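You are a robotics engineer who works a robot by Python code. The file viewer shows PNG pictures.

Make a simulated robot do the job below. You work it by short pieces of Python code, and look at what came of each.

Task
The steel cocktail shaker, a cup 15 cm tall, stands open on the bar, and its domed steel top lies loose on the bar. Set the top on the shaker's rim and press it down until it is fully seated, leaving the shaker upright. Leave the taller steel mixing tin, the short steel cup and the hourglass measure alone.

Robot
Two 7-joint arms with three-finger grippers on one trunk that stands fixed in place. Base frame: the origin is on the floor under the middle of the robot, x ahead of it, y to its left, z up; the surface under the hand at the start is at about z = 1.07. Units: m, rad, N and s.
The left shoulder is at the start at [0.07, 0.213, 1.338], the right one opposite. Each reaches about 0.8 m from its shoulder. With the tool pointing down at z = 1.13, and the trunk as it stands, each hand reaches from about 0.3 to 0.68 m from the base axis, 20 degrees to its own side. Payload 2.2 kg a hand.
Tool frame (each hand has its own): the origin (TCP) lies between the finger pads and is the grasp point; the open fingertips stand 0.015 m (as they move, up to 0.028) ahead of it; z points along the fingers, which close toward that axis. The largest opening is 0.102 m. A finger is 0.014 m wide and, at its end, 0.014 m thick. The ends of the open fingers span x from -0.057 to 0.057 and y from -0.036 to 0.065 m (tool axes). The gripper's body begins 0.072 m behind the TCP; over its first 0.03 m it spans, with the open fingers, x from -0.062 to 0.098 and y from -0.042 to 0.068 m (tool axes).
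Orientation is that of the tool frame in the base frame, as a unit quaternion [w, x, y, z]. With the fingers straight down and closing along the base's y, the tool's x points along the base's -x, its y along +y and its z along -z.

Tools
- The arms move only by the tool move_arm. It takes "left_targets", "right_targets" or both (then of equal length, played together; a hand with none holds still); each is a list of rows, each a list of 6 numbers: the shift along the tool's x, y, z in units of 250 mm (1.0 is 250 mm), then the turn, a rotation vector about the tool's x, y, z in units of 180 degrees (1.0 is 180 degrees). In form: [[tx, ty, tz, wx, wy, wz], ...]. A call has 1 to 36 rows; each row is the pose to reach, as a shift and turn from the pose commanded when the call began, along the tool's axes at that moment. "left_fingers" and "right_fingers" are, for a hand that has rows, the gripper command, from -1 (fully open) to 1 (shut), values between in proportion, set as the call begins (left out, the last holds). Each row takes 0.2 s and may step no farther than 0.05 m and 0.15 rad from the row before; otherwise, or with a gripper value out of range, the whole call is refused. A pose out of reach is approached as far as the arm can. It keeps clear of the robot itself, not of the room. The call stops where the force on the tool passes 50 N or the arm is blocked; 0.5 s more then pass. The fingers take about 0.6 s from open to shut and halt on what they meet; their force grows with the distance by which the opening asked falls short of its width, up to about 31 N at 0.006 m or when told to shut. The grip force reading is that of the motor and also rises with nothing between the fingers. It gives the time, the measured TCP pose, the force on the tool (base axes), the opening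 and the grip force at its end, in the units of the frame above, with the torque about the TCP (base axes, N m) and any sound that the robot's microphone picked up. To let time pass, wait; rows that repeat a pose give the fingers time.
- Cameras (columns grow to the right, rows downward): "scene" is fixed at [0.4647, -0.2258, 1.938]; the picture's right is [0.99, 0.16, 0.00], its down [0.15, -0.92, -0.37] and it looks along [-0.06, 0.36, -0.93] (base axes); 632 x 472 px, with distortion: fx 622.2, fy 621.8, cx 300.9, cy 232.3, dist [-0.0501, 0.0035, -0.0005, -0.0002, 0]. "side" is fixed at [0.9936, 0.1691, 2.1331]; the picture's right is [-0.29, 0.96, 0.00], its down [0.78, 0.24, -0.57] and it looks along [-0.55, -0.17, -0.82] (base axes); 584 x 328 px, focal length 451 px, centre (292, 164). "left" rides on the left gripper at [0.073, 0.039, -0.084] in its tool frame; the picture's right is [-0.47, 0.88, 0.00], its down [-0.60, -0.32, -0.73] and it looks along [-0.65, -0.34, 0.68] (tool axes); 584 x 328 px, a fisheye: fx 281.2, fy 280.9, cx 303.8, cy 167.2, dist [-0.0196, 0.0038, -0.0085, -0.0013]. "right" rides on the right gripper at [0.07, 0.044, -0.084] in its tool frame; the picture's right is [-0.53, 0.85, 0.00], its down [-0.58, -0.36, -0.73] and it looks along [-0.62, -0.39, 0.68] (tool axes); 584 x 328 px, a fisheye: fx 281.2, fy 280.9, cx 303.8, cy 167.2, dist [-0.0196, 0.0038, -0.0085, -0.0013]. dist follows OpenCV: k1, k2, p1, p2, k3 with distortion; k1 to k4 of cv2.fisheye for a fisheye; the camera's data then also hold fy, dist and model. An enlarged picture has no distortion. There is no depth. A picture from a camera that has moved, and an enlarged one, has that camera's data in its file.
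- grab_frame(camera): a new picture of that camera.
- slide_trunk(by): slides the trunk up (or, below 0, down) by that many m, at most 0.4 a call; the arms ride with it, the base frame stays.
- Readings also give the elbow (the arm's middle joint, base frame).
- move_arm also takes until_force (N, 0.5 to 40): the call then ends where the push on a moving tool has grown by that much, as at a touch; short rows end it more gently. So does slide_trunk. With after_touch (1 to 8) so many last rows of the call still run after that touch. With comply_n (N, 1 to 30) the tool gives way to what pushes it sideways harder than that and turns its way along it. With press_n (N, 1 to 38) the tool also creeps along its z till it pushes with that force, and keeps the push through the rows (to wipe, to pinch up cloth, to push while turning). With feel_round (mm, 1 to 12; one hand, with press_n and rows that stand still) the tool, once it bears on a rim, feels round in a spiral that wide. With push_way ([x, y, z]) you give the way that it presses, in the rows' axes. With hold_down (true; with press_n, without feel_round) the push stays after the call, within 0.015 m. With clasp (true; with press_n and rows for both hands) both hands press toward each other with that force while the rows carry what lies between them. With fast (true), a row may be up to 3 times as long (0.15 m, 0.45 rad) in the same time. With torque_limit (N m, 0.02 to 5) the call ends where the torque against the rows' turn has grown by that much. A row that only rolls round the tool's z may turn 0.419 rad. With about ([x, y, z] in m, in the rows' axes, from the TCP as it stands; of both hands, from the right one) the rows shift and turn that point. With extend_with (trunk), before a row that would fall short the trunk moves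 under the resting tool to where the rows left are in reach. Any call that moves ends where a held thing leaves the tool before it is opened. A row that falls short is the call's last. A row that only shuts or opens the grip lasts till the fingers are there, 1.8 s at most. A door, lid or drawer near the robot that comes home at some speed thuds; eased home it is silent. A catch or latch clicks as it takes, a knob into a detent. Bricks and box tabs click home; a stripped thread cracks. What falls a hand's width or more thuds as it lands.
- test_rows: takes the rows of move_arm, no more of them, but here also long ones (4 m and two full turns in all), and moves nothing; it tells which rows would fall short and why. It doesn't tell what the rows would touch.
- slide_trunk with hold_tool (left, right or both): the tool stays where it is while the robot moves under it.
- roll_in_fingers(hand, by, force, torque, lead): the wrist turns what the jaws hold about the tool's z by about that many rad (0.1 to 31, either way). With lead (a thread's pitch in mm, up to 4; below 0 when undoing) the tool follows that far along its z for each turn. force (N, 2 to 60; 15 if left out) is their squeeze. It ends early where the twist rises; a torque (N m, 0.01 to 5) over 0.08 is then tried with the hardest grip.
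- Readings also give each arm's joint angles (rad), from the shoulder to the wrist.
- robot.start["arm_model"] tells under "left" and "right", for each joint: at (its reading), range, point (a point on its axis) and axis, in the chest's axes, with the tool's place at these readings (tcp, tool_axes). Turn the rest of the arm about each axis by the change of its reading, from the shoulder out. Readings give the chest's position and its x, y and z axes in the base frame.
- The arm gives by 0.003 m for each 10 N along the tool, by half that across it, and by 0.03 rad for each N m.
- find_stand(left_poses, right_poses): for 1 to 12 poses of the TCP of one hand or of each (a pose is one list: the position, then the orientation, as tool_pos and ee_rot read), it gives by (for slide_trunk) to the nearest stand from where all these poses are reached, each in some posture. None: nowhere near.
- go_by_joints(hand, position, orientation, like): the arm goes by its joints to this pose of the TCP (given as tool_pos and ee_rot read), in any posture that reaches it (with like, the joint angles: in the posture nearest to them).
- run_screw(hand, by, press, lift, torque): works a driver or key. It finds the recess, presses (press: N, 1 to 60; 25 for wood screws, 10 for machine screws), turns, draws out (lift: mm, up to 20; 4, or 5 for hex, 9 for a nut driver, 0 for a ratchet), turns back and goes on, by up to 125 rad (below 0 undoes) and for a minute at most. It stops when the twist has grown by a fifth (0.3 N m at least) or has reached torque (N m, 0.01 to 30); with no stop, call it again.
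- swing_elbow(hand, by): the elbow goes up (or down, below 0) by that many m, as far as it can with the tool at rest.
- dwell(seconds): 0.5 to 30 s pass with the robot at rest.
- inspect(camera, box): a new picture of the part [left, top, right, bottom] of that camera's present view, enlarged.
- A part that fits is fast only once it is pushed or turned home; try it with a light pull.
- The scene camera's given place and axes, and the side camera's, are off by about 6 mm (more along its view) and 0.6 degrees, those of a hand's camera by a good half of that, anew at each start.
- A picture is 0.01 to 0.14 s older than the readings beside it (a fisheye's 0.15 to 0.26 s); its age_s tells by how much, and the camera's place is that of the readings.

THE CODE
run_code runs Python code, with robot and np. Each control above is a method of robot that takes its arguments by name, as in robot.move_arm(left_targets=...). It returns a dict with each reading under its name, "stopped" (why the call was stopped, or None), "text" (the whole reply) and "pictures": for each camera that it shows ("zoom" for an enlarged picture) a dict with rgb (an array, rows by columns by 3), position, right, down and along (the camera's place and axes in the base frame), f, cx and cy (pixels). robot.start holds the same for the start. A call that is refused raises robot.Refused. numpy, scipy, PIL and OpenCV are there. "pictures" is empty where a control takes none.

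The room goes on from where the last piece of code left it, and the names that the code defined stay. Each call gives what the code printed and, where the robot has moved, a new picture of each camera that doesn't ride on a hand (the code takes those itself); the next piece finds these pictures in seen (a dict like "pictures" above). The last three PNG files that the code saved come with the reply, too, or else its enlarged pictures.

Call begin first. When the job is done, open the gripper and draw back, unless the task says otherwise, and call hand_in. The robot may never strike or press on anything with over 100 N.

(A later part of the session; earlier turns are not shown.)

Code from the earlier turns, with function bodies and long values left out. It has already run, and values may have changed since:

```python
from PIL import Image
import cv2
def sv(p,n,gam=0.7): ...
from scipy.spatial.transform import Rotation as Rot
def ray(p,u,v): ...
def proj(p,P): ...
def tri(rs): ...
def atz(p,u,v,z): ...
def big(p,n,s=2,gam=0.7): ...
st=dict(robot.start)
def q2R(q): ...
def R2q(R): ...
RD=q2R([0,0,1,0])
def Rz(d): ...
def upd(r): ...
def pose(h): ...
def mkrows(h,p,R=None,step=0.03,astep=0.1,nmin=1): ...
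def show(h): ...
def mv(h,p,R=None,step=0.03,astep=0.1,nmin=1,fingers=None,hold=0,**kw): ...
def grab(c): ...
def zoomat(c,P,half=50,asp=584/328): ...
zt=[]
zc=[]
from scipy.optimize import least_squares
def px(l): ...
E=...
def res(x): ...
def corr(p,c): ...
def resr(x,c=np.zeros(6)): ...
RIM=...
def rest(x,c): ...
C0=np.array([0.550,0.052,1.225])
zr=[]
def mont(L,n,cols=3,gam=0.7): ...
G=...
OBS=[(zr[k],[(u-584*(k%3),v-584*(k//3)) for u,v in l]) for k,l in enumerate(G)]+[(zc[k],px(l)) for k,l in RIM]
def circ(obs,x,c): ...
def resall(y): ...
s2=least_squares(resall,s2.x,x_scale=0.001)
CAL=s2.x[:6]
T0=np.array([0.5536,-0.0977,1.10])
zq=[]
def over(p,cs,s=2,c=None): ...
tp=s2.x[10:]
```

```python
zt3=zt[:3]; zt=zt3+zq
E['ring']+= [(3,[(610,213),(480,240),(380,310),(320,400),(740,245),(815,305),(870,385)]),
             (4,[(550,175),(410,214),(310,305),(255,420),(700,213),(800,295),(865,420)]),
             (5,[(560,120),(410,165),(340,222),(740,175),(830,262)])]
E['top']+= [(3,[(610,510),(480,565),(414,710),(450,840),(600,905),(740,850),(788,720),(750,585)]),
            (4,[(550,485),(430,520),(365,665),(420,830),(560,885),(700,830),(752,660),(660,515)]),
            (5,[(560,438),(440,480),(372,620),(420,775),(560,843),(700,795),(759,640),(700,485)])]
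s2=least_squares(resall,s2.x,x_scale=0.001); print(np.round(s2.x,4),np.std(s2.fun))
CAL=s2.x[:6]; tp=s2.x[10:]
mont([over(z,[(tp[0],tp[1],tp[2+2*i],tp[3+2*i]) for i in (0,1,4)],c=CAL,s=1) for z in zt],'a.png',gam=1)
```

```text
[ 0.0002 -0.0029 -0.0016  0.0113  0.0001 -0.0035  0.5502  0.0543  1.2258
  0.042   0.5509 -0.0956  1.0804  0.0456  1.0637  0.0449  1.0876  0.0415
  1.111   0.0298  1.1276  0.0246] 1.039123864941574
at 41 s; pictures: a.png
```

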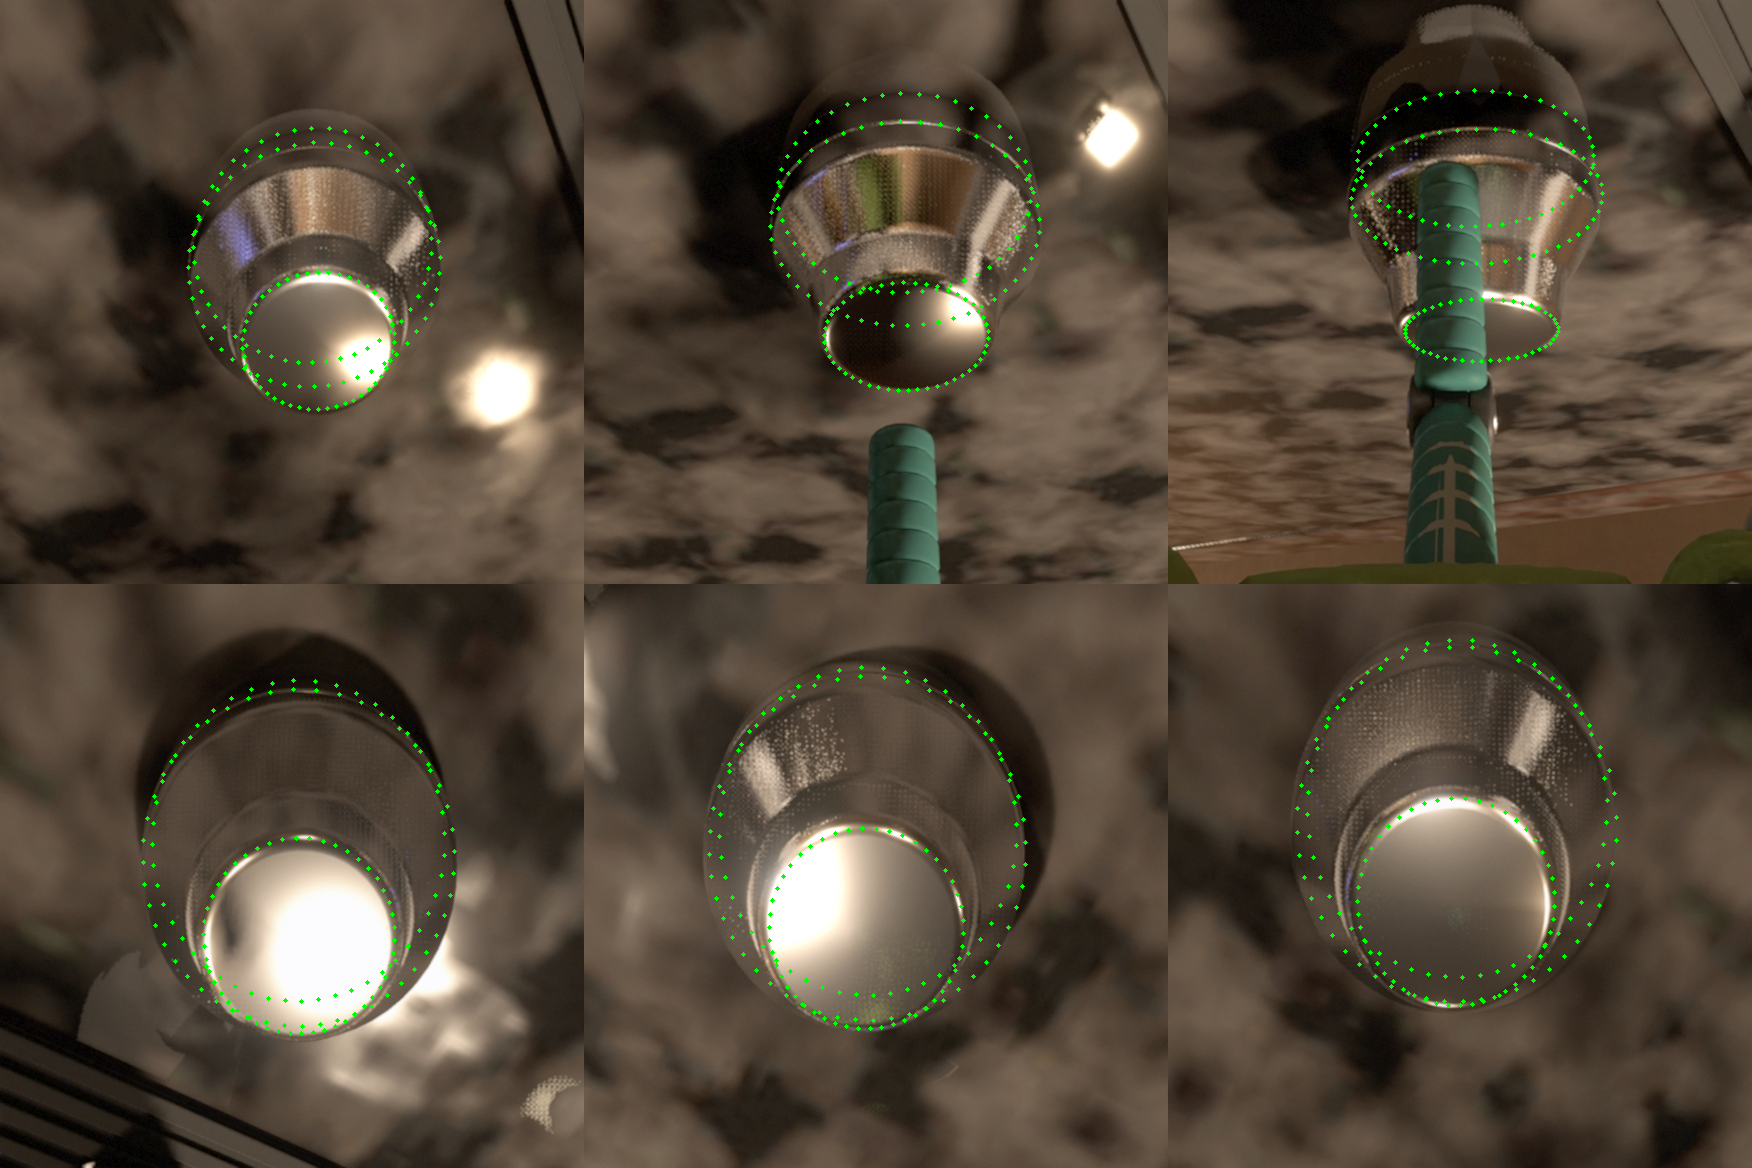

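```python
LT=np.array([0.5509,-0.0956])
Rl=Rz(-8)*Rot.from_rotvec(-np.radians(33)*np.array([0.47,0.88,0])/np.hypot(.47,.88))*RD
print(Rl.apply([-0.65,-0.34,0.68]),Rl.apply([0,0,1]))
pl_=np.array([0.30,0.225,1.245])-Rl.apply([0.073,0.039,-0.084]); print(pl_)
print(robot.test_rows(left_targets=mkrows('left',pl_,Rl))['text'])
mv('right',[*LT,1.27],RD)
mv('right',[*LT,1.17],RD,step=0.02,hold=2)
mv('left',pl_,Rl,step=0.025)
big(grab('left'),'a.png'); big(grab('right'),'b.png')
```

```text
[ 0.79996491 -0.5756624  -0.17078919] [ 0.44002771 -0.32094749 -0.83867057]
[0.39303641 0.15712868 1.21962857]
left hand would fall short: row 9 (row 9: joint 4 at its end (1 is at the shoulder); short by 0.01 m and 0.017 rad; the last pose is in reach with the trunk moved by -0.05 m; with extend_with the robot looks for a place from which the rows are in reach)
right pos [ 0.5514 -0.0951  1.2712] zax [-0.002  0.    -1.   ] xax [-1.     0.004  0.002] F [-0.8, -0.4, 0.6] T [0.02, -0.02, 0.03] w 0.0999 gf 0.0 stop None
right pos [ 0.5513 -0.0959  1.1686] zax [-0.002  0.    -1.   ] xax [-1.     0.004  0.002] F [-0.3, 0.2, -0.3] T [0.0, -0.01, 0.01] w 0.0995 gf 0.0 stop None
left pos [0.394  0.162  1.2306] zax [ 0.414 -0.302 -0.858] xax [-0.89   0.061 -0.451] F [-0.3, 0.4, -1.0] T [0.0, 0.0, 0.03] w 0.1001 gf 0.1 stop None
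at 47 s; pictures: scene, side, a.png, b.png
```

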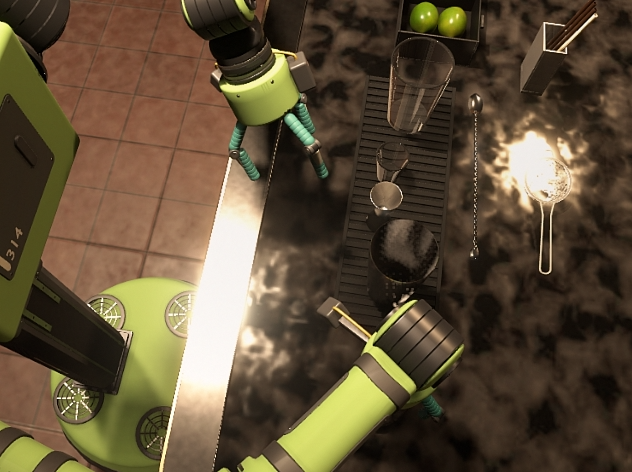

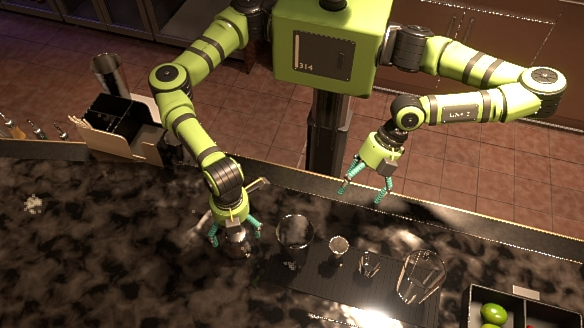

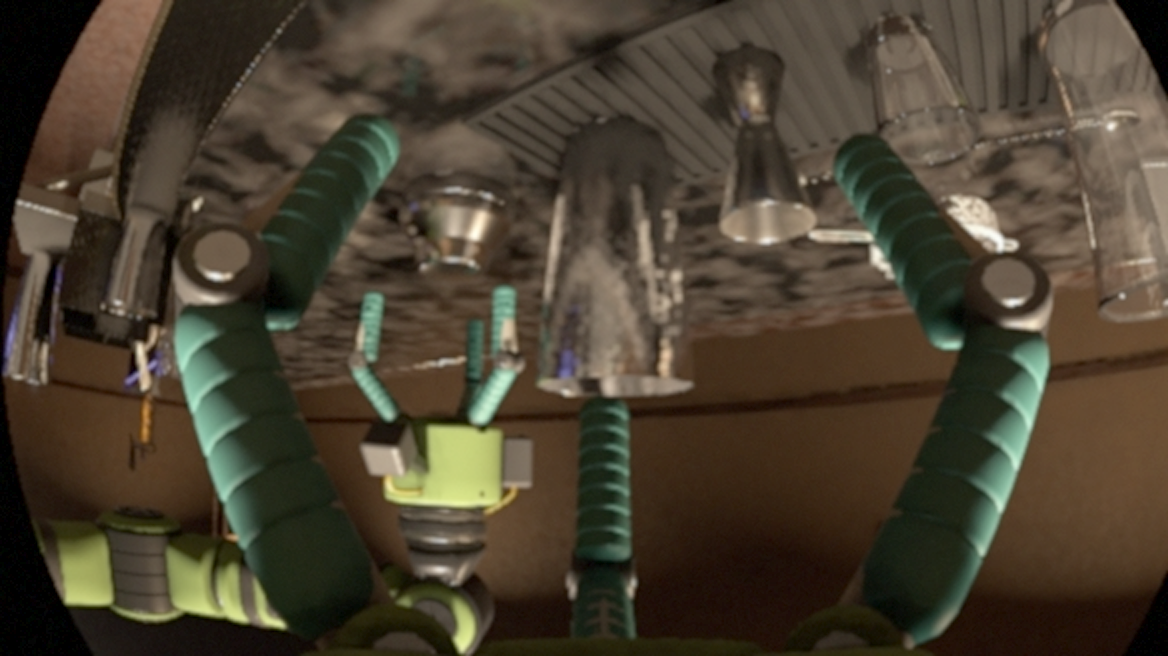

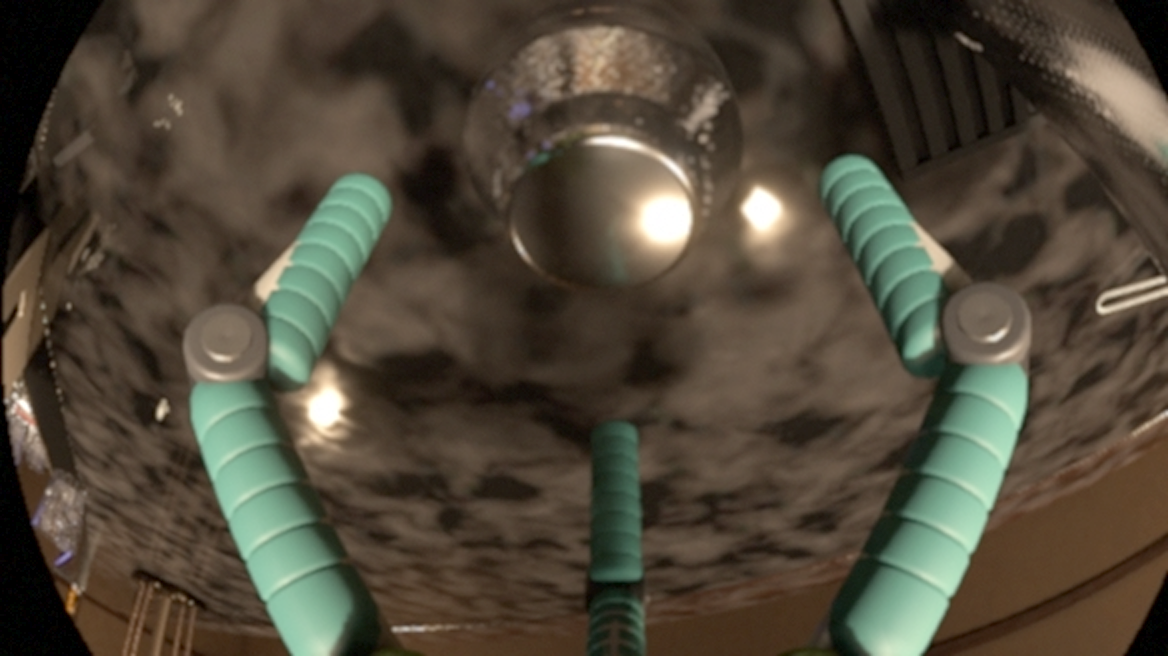

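```python
def flip(p,n,s=2,gam=0.7): sv(cv2.resize(p['rgb'][::-1,::-1],None,fx=s,fy=s,interpolation=cv2.INTER_CUBIC),n,gam)
mv('right',[*LT,1.115],RD,step=0.015,hold=2)
r=mv('right',[*LT,1.088],RD,step=0.004,until_force=3)
robot.dwell(seconds=0.5)
flip(zoomat('left',[*LT,1.10],40),'a.png'); big(grab('right'),'b.png')
```

```text
right pos [ 0.5518 -0.0942  1.1165] zax [ 0.006  0.002 -1.   ] xax [-1.    -0.006 -0.006] F [0.6, 0.1, 0.3] T [-0.02, 0.03, 0.02] w 0.0995 gf 0.0 stop None
right pos [ 0.5501 -0.0965  1.0886] zax [-0.002  0.    -1.   ] xax [-1.     0.004  0.002] F [0.0, 0.4, -0.7] T [0.03, -0.02, 0.01] w 0.0995 gf 0.0 stop None
at 51 s; pictures: scene, side, a.png, b.png
```

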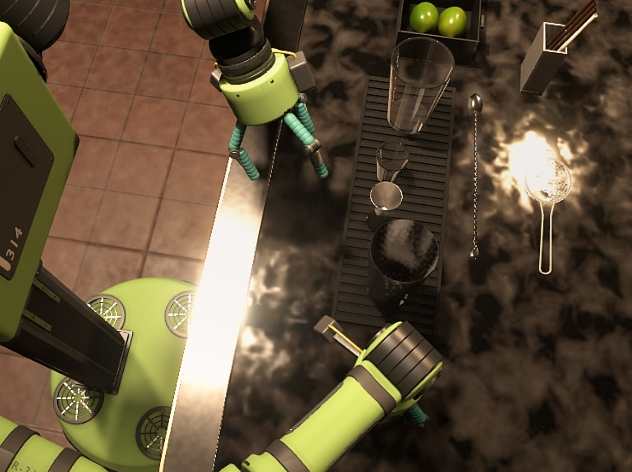

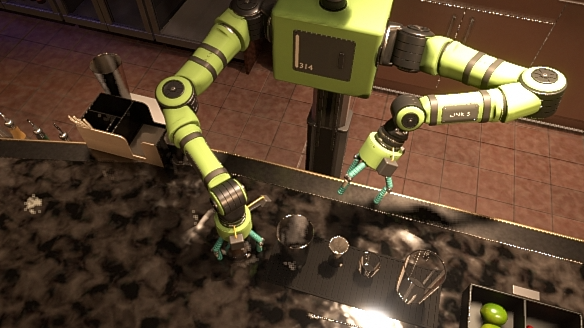

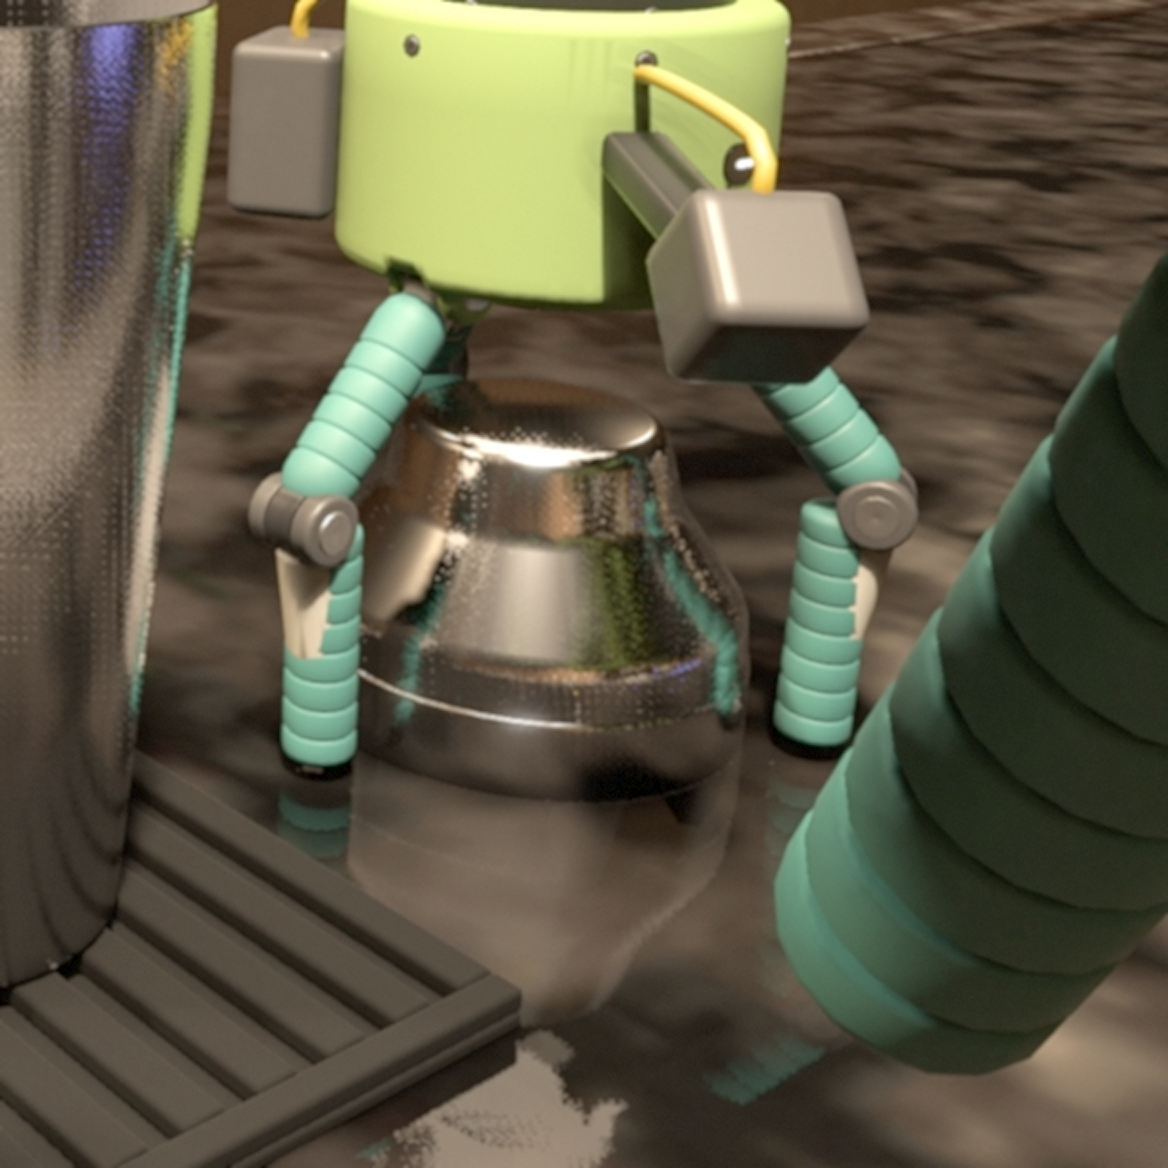

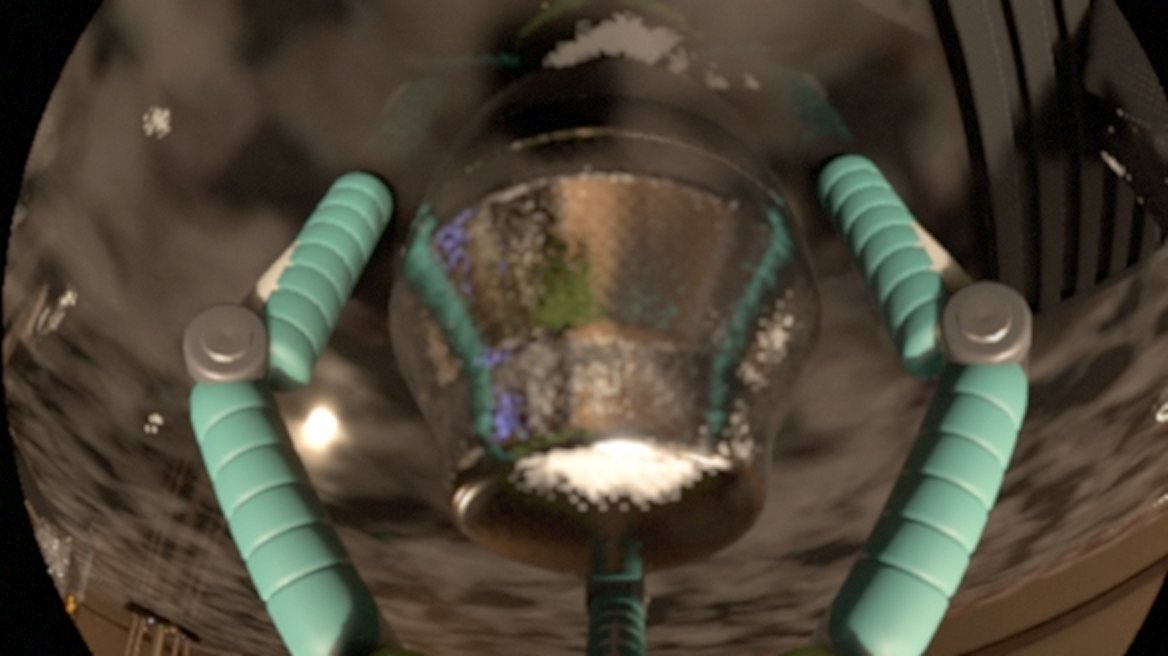

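```python
mv('right',[*LT,1.0905],RD,hold=1)
r=upd(robot.move_arm(right_targets=[[0]*6]*5,right_fingers=-0.6)); show('right')
GZ=st['right_tool_pos'][2]
flip(zoomat('left',[*LT,1.10],40),'a.png')
r=mv('right',[*LT,1.125],RD,step=0.008,hold=4)
flip(zoomat('left',[*LT,1.125],40),'b.png')
```

```text
right pos [ 0.5519 -0.0959  1.0887] zax [ 0.  0. -1.] xax [-1.    -0.004  0.   ] F [1.0, 0.0, 0.2] T [-0.01, 0.01, 0.03] w 0.0995 gf 0.0 stop None
right pos [ 0.5518 -0.0968  1.089 ] zax [ 0.    -0.002 -1.   ] xax [-1.    -0.004  0.   ] F [0.5, 0.7, 0.0] T [-0.03, 0.04, 0.02] w 0.0882 gf 26.0 stop None
right pos [ 0.5517 -0.0943  1.1257] zax [-0.002  0.    -1.   ] xax [-1.     0.006  0.002] F [0.4, 0.1, -0.9] T [0.02, -0.01, 0.0] w 0.0882 gf 25.2 stop None
at 55 s; pictures: scene, side, a.png, b.png
```

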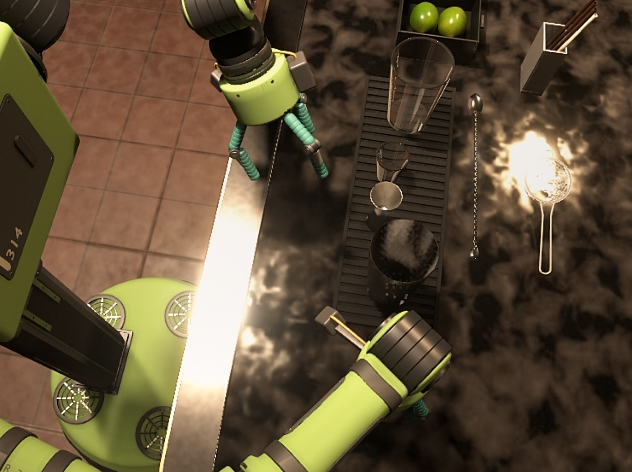

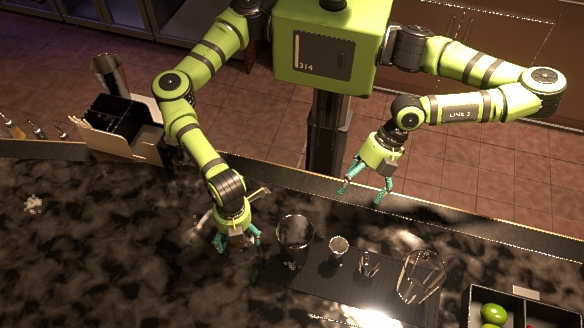

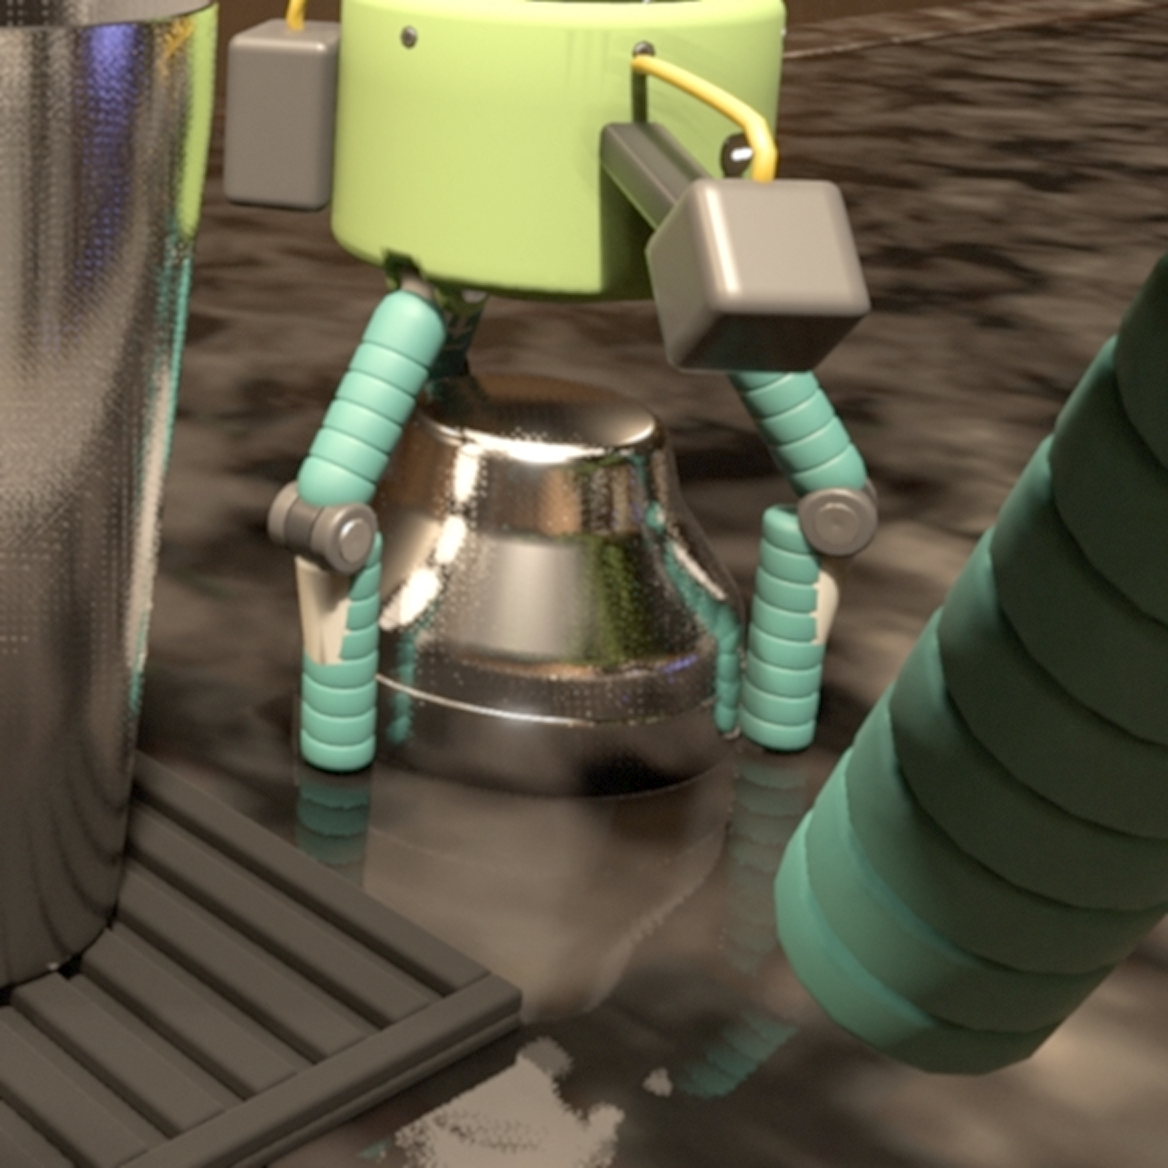

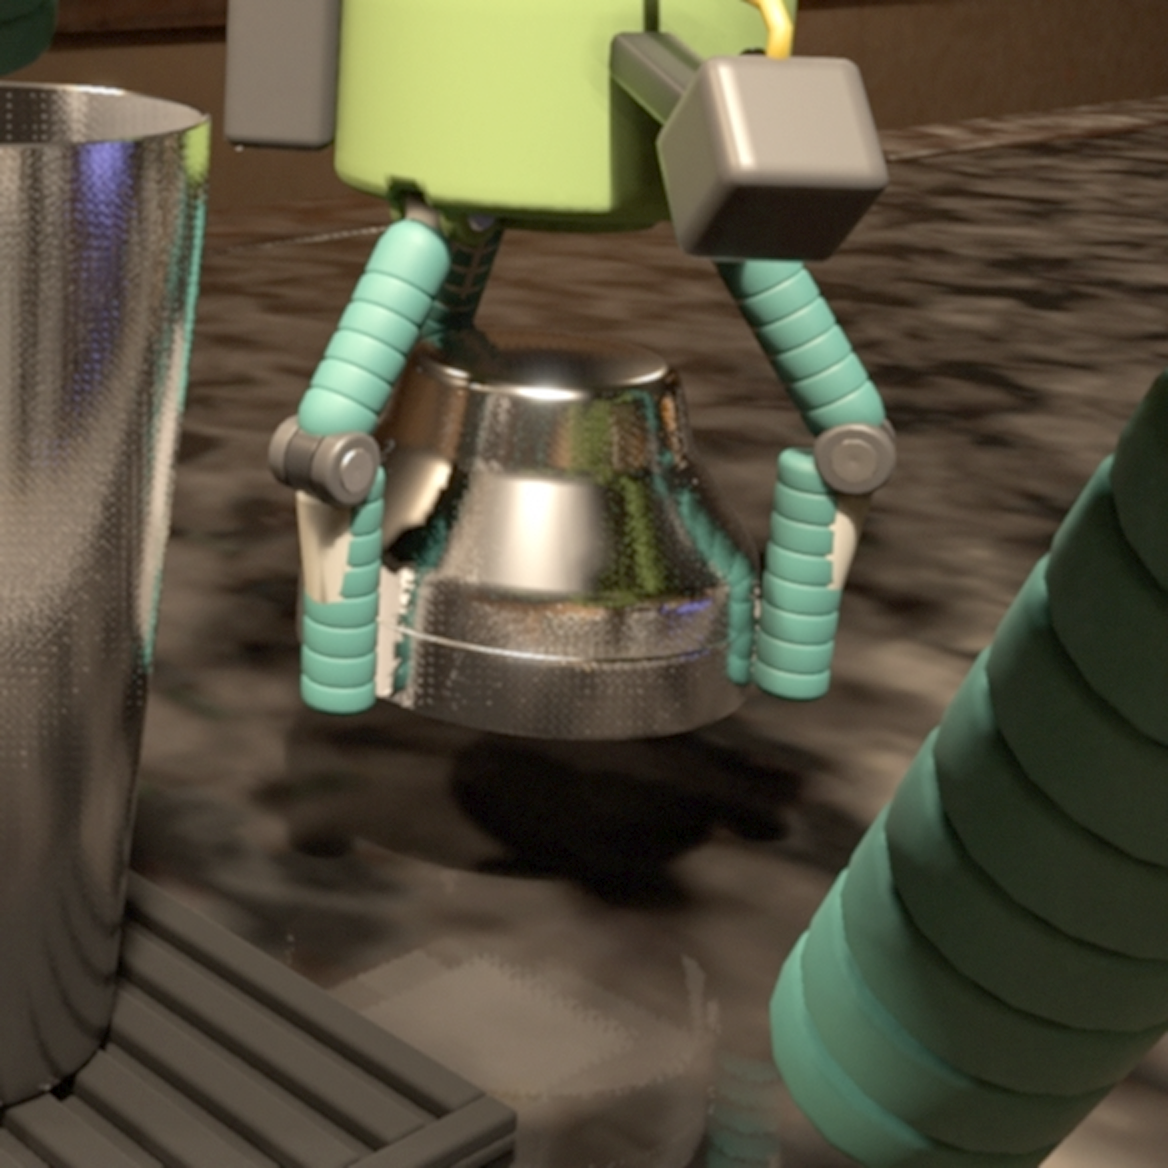

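```python
RC=np.array([0.5502,0.0543,1.226])
mv('right',[*LT,1.285],RD,step=0.02)
r=mv('right',[RC[0],RC[1],1.285],RD,step=0.02,hold=2); print(st['right_joint angles'],'short' in r['text'])
r=mv('right',[RC[0],RC[1],1.262],RD,step=0.006,hold=3)
flip(zoomat('left',RC,40),'a.png'); big(grab('right'),'b.png')
sv(zoomat('side',RC,28),'c.png')
```

```text
right pos [ 0.5489 -0.0957  1.2854] zax [-0.     0.002 -1.   ] xax [-1.    -0.008 -0.   ] F [0.1, 0.2, -0.2] T [0.02, 0.03, 0.01] w 0.0882 gf 25.9 stop None
right pos [0.5509 0.0532 1.2855] zax [ 0.  0. -1.] xax [-1.     0.004  0.   ] F [-0.6, 1.0, -1.4] T [0.04, 0.0, -0.04] w 0.0882 gf 26.1 stop None
[1.756, -0.129, -1.489, 0.771, -1.485, 1.74, -2.222] False
right pos [0.5498 0.0552 1.2612] zax [ 0.002 -0.002 -1.   ] xax [-1.    -0.002 -0.002] F [-0.3, 0.3, -0.6] T [-0.03, -0.02, -0.02] w 0.0882 gf 25.1 stop None
at 61 s; pictures: scene, side, a.png, b.png, c.png
```

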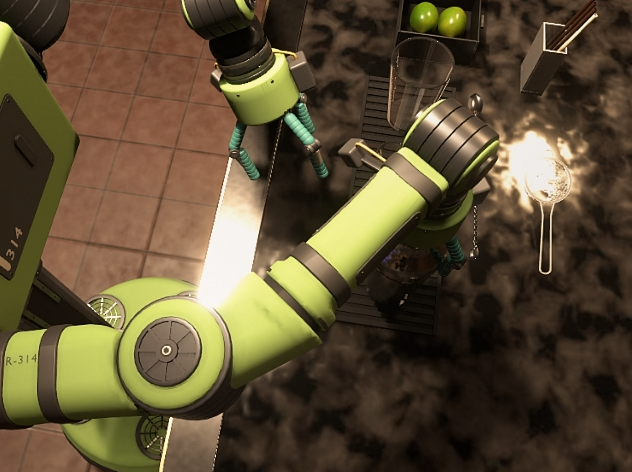

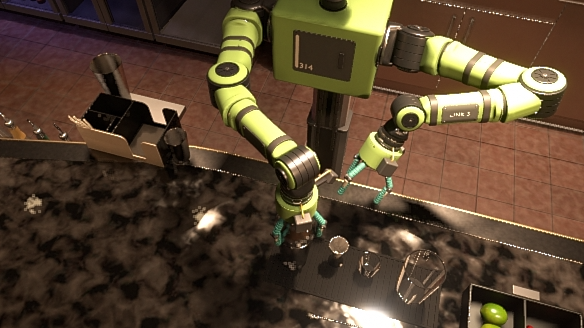

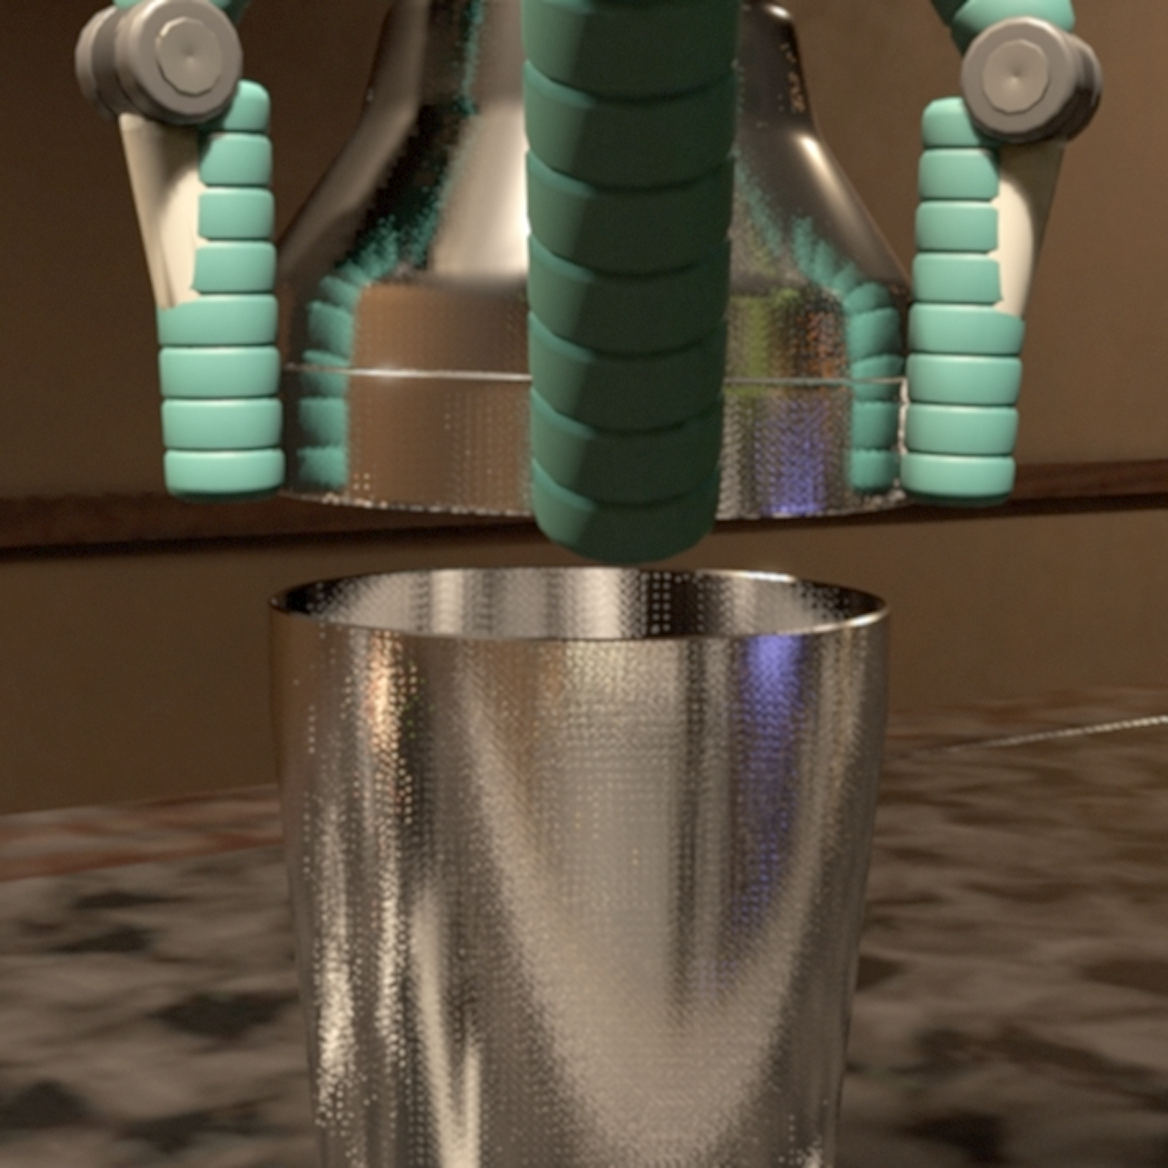

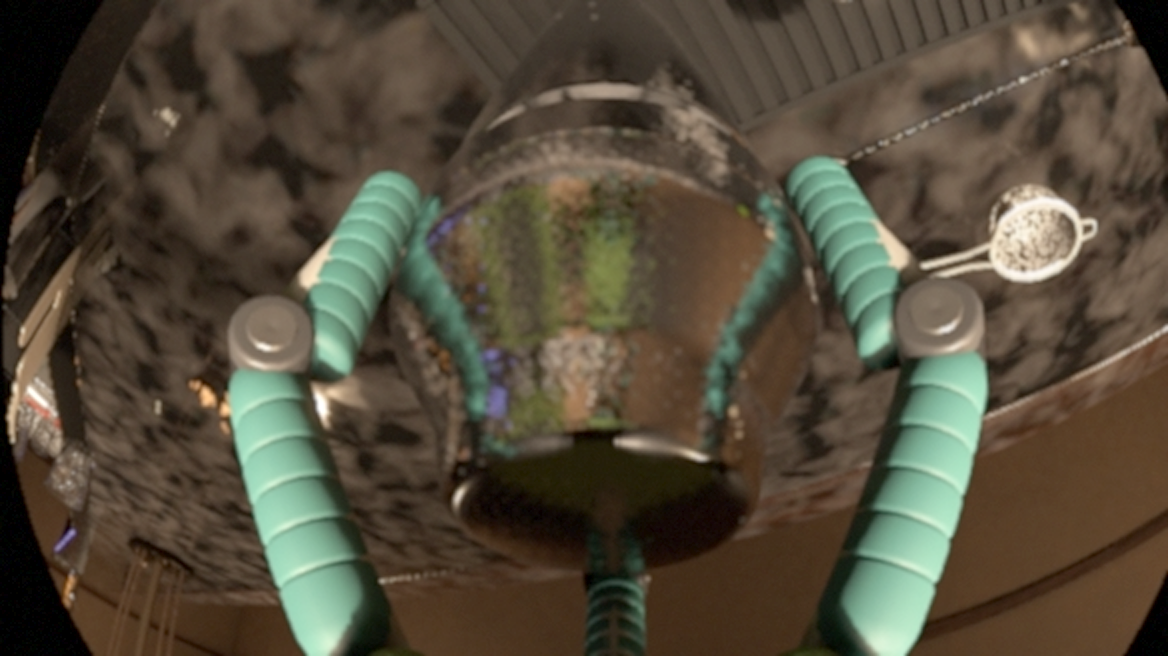

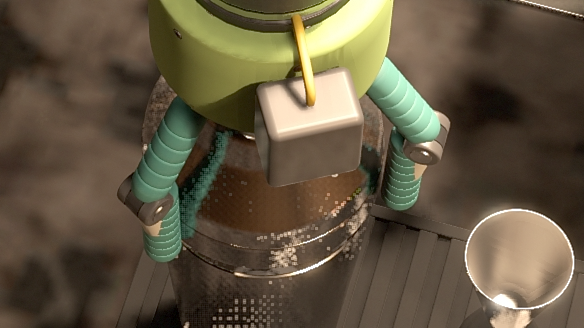

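```python
def dz(d,step=0.002,dx=0,dy=0,hold=0,**kw):
    p,R=pose('right')
    t=RD.inv().apply([dx,dy,d]); n=int(max(1,np.ceil(np.linalg.norm(t)/step)))
    rows=[list(t*k/n/0.25)+[0,0,0] for k in range(1,n+1)]; rows+=[rows[-1]]*hold
    r=upd(robot.move_arm(right_targets=rows,**kw)); show('right'); return r
r=dz(-0.011,step=0.002,until_force=3)
robot.dwell(seconds=0.5)
flip(zoomat('left',RC,35),'a.png'); big(zoomat('right',RC+[-0.03,0.02,0.0],60),'b.png')
```

```text
right pos [0.5498 0.0548 1.2513] zax [ 0.002 -0.002 -1.   ] xax [-1.    -0.002 -0.002] F [0.6, 0.5, -0.4] T [0.02, -0.01, 0.0] w 0.0882 gf 25.4 stop None
at 63 s; pictures: scene, side, a.png, b.png
```

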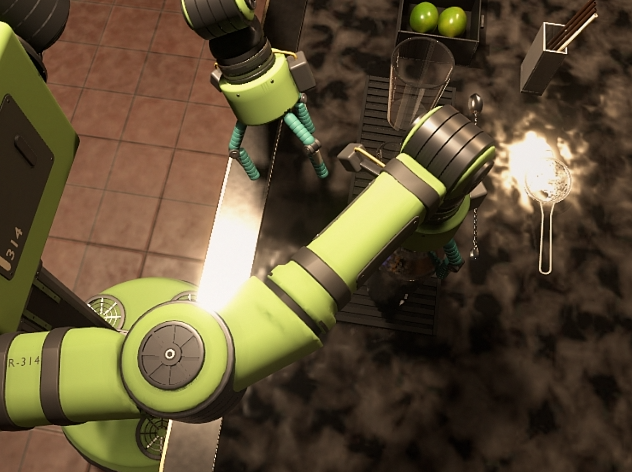

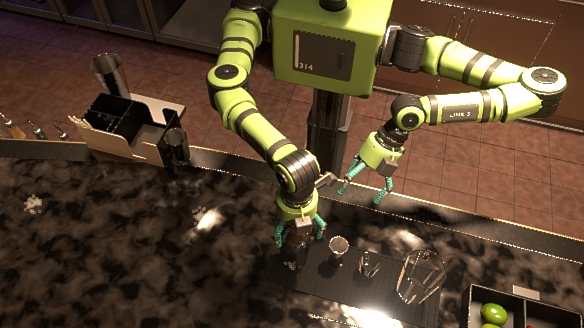

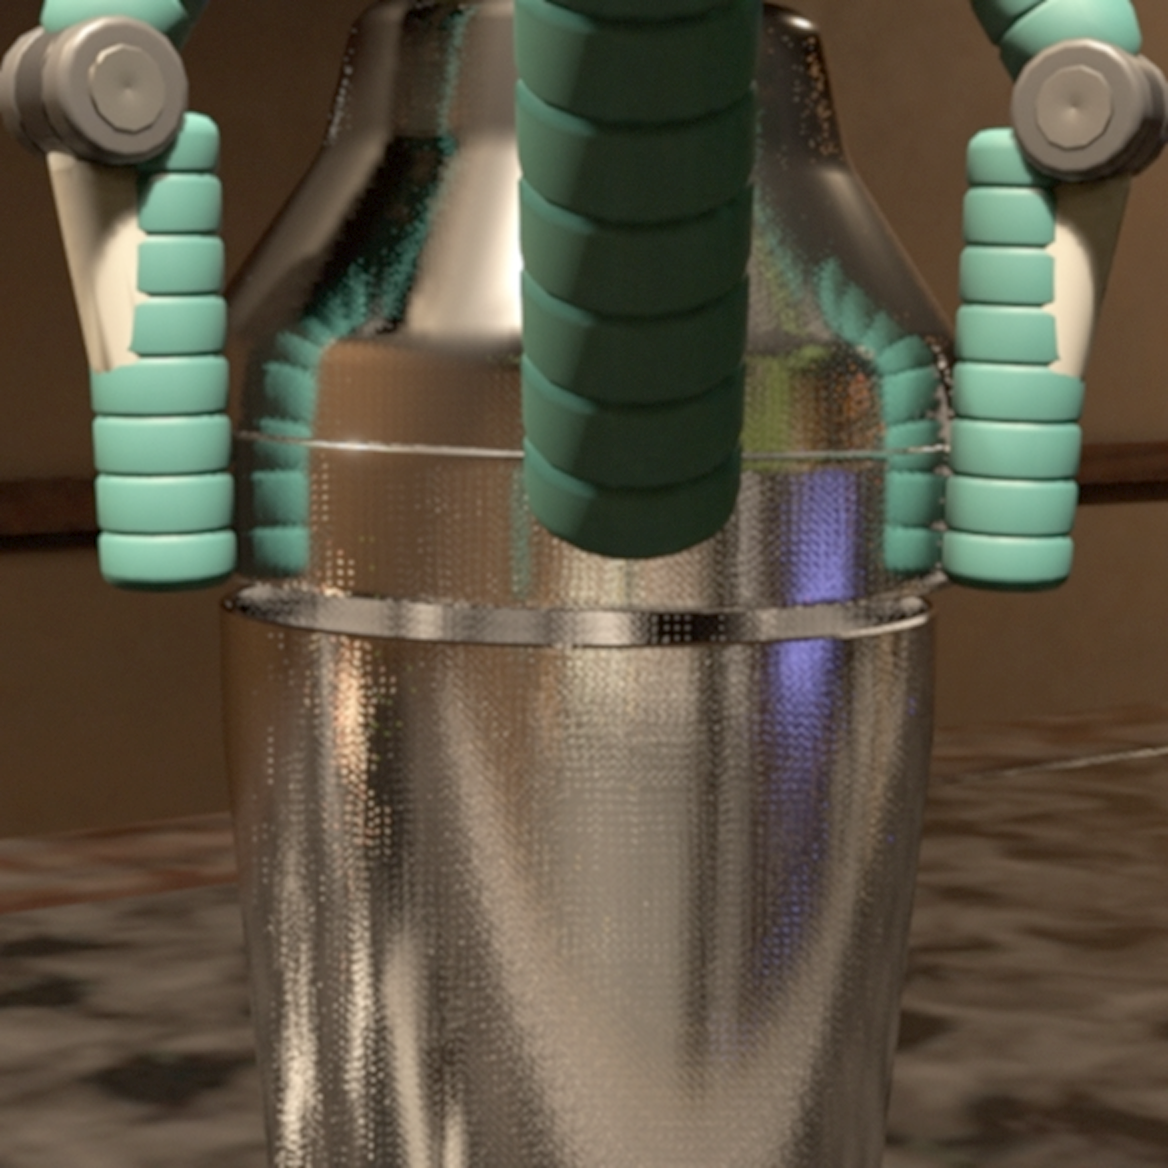

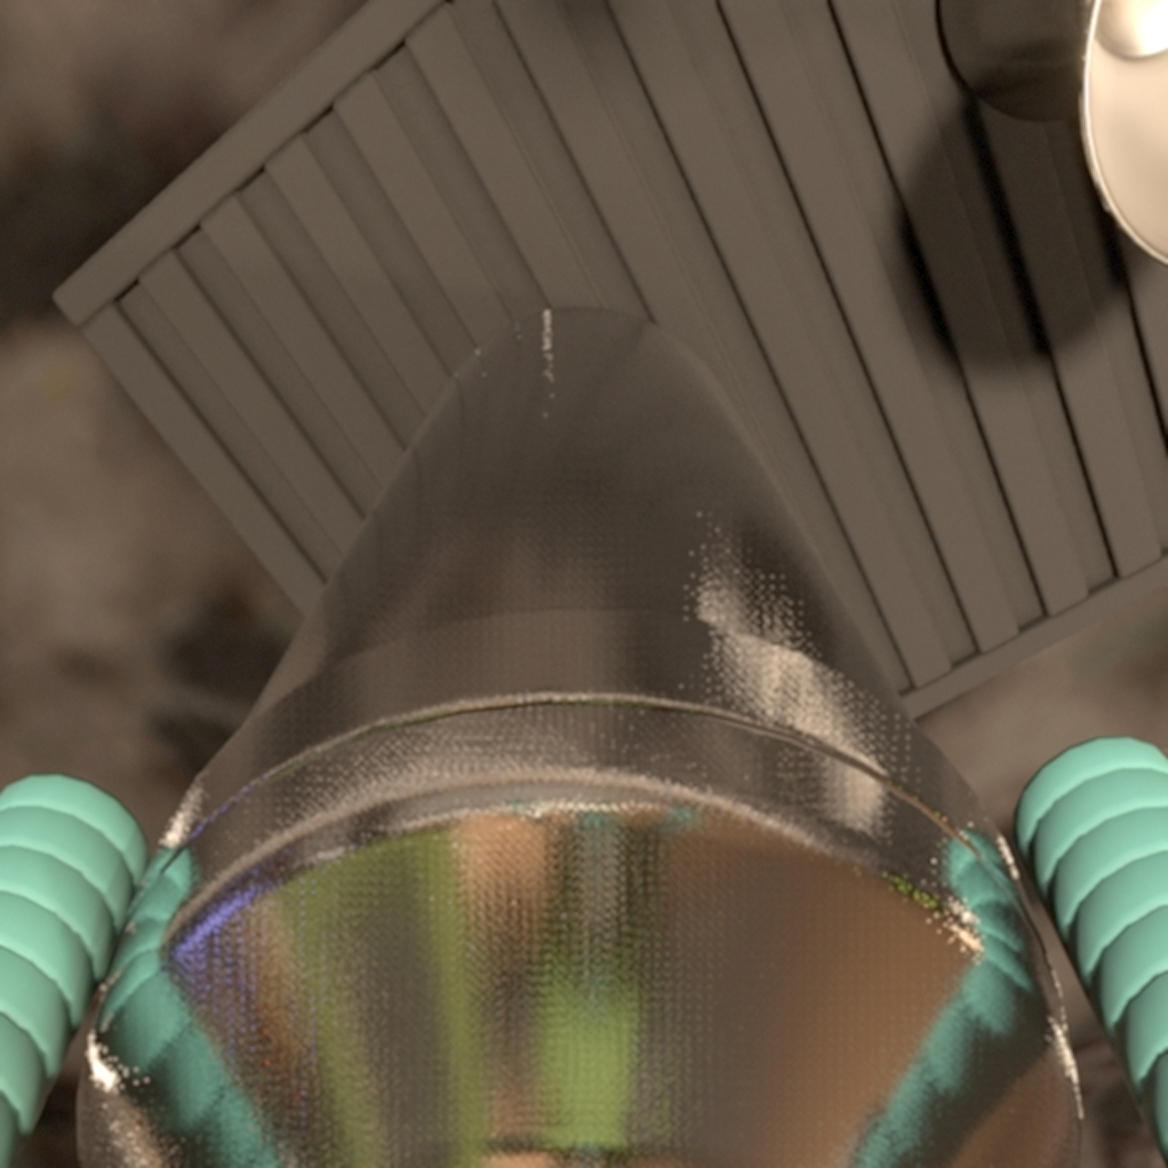

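```python
r=dz(-0.022,step=0.0012,until_force=4); print(r['text'])
r=upd(robot.dwell(seconds=0.6)); show('right')
flip(zoomat('left',RC,35),'a.png')
```

```text
right pos [0.5509 0.0541 1.2327] zax [ 0.    -0.002 -1.   ] xax [-1.    -0.004  0.   ] F [0.2, 0.4, 0.4] T [-0.03, 0.07, 0.02] w 0.0882 gf 24.9 stop stopped in row 18 (right hand): the force on the tool changed by as much as was asked; the commanded pose now lies on the row's line, as far along as the tool got
time: 67.3
left_tool_pos: [0.3938, 0.1624, 1.2304]
left_ee_rot: [0.225, 0.065, 0.961, -0.143]
left_force: [-0.1, 0.5, -1.0]
left_wrist_torque: [0.04, 0.0, 0.0]
left_grip_width: 0.1001
left_grip_force: 0.2
left_joint angles: [2.051, 1.192, -1.991, 2.506, 1.333, -1.03, 1.257]
left_elbow: [0.1951, 0.4818, 1.4444]
right_tool_pos: [0.5509, 0.0541, 1.2327]
right_ee_rot: [0.0, -0.002, 1.0, -0.001]
right_force: [0.2, 0.4, 0.4]
right_wrist_torque: [-0.03, 0.07, 0.02]
right_grip_width: 0.0882
right_grip_force: 24.9
right_joint angles: [1.667, -0.098, -1.527, 0.85, -1.522, 1.66, -2.192]
right_elbow: [0.367, -0.1546, 1.4219]
right joints allow a turn about the tool's z of: [5.236, -0.698]
trunk travel left (down, up): [-0.929, 0.011]
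chest position: [-0.0, 0.0014, 1.3909]
chest axes: [[1.0, 0.0, -0.0001], [0.0, 1.0, 0.0], [0.0001, 0.0, 1.0]]
stopped in row 18 (right hand): the force on the tool changed by as much as was asked; the commanded pose now lies on the row's line, as far along as the tool got
right pos [0.5509 0.0541 1.2328] zax [ 0.002 -0.002 -1.   ] xax [-1.    -0.002 -0.002] F [-0.1, 1.0, 0.6] T [-0.02, 0.07, -0.02] w 0.0882 gf 25.3 stop None
at 68 s; pictures: scene, side, a.png
```

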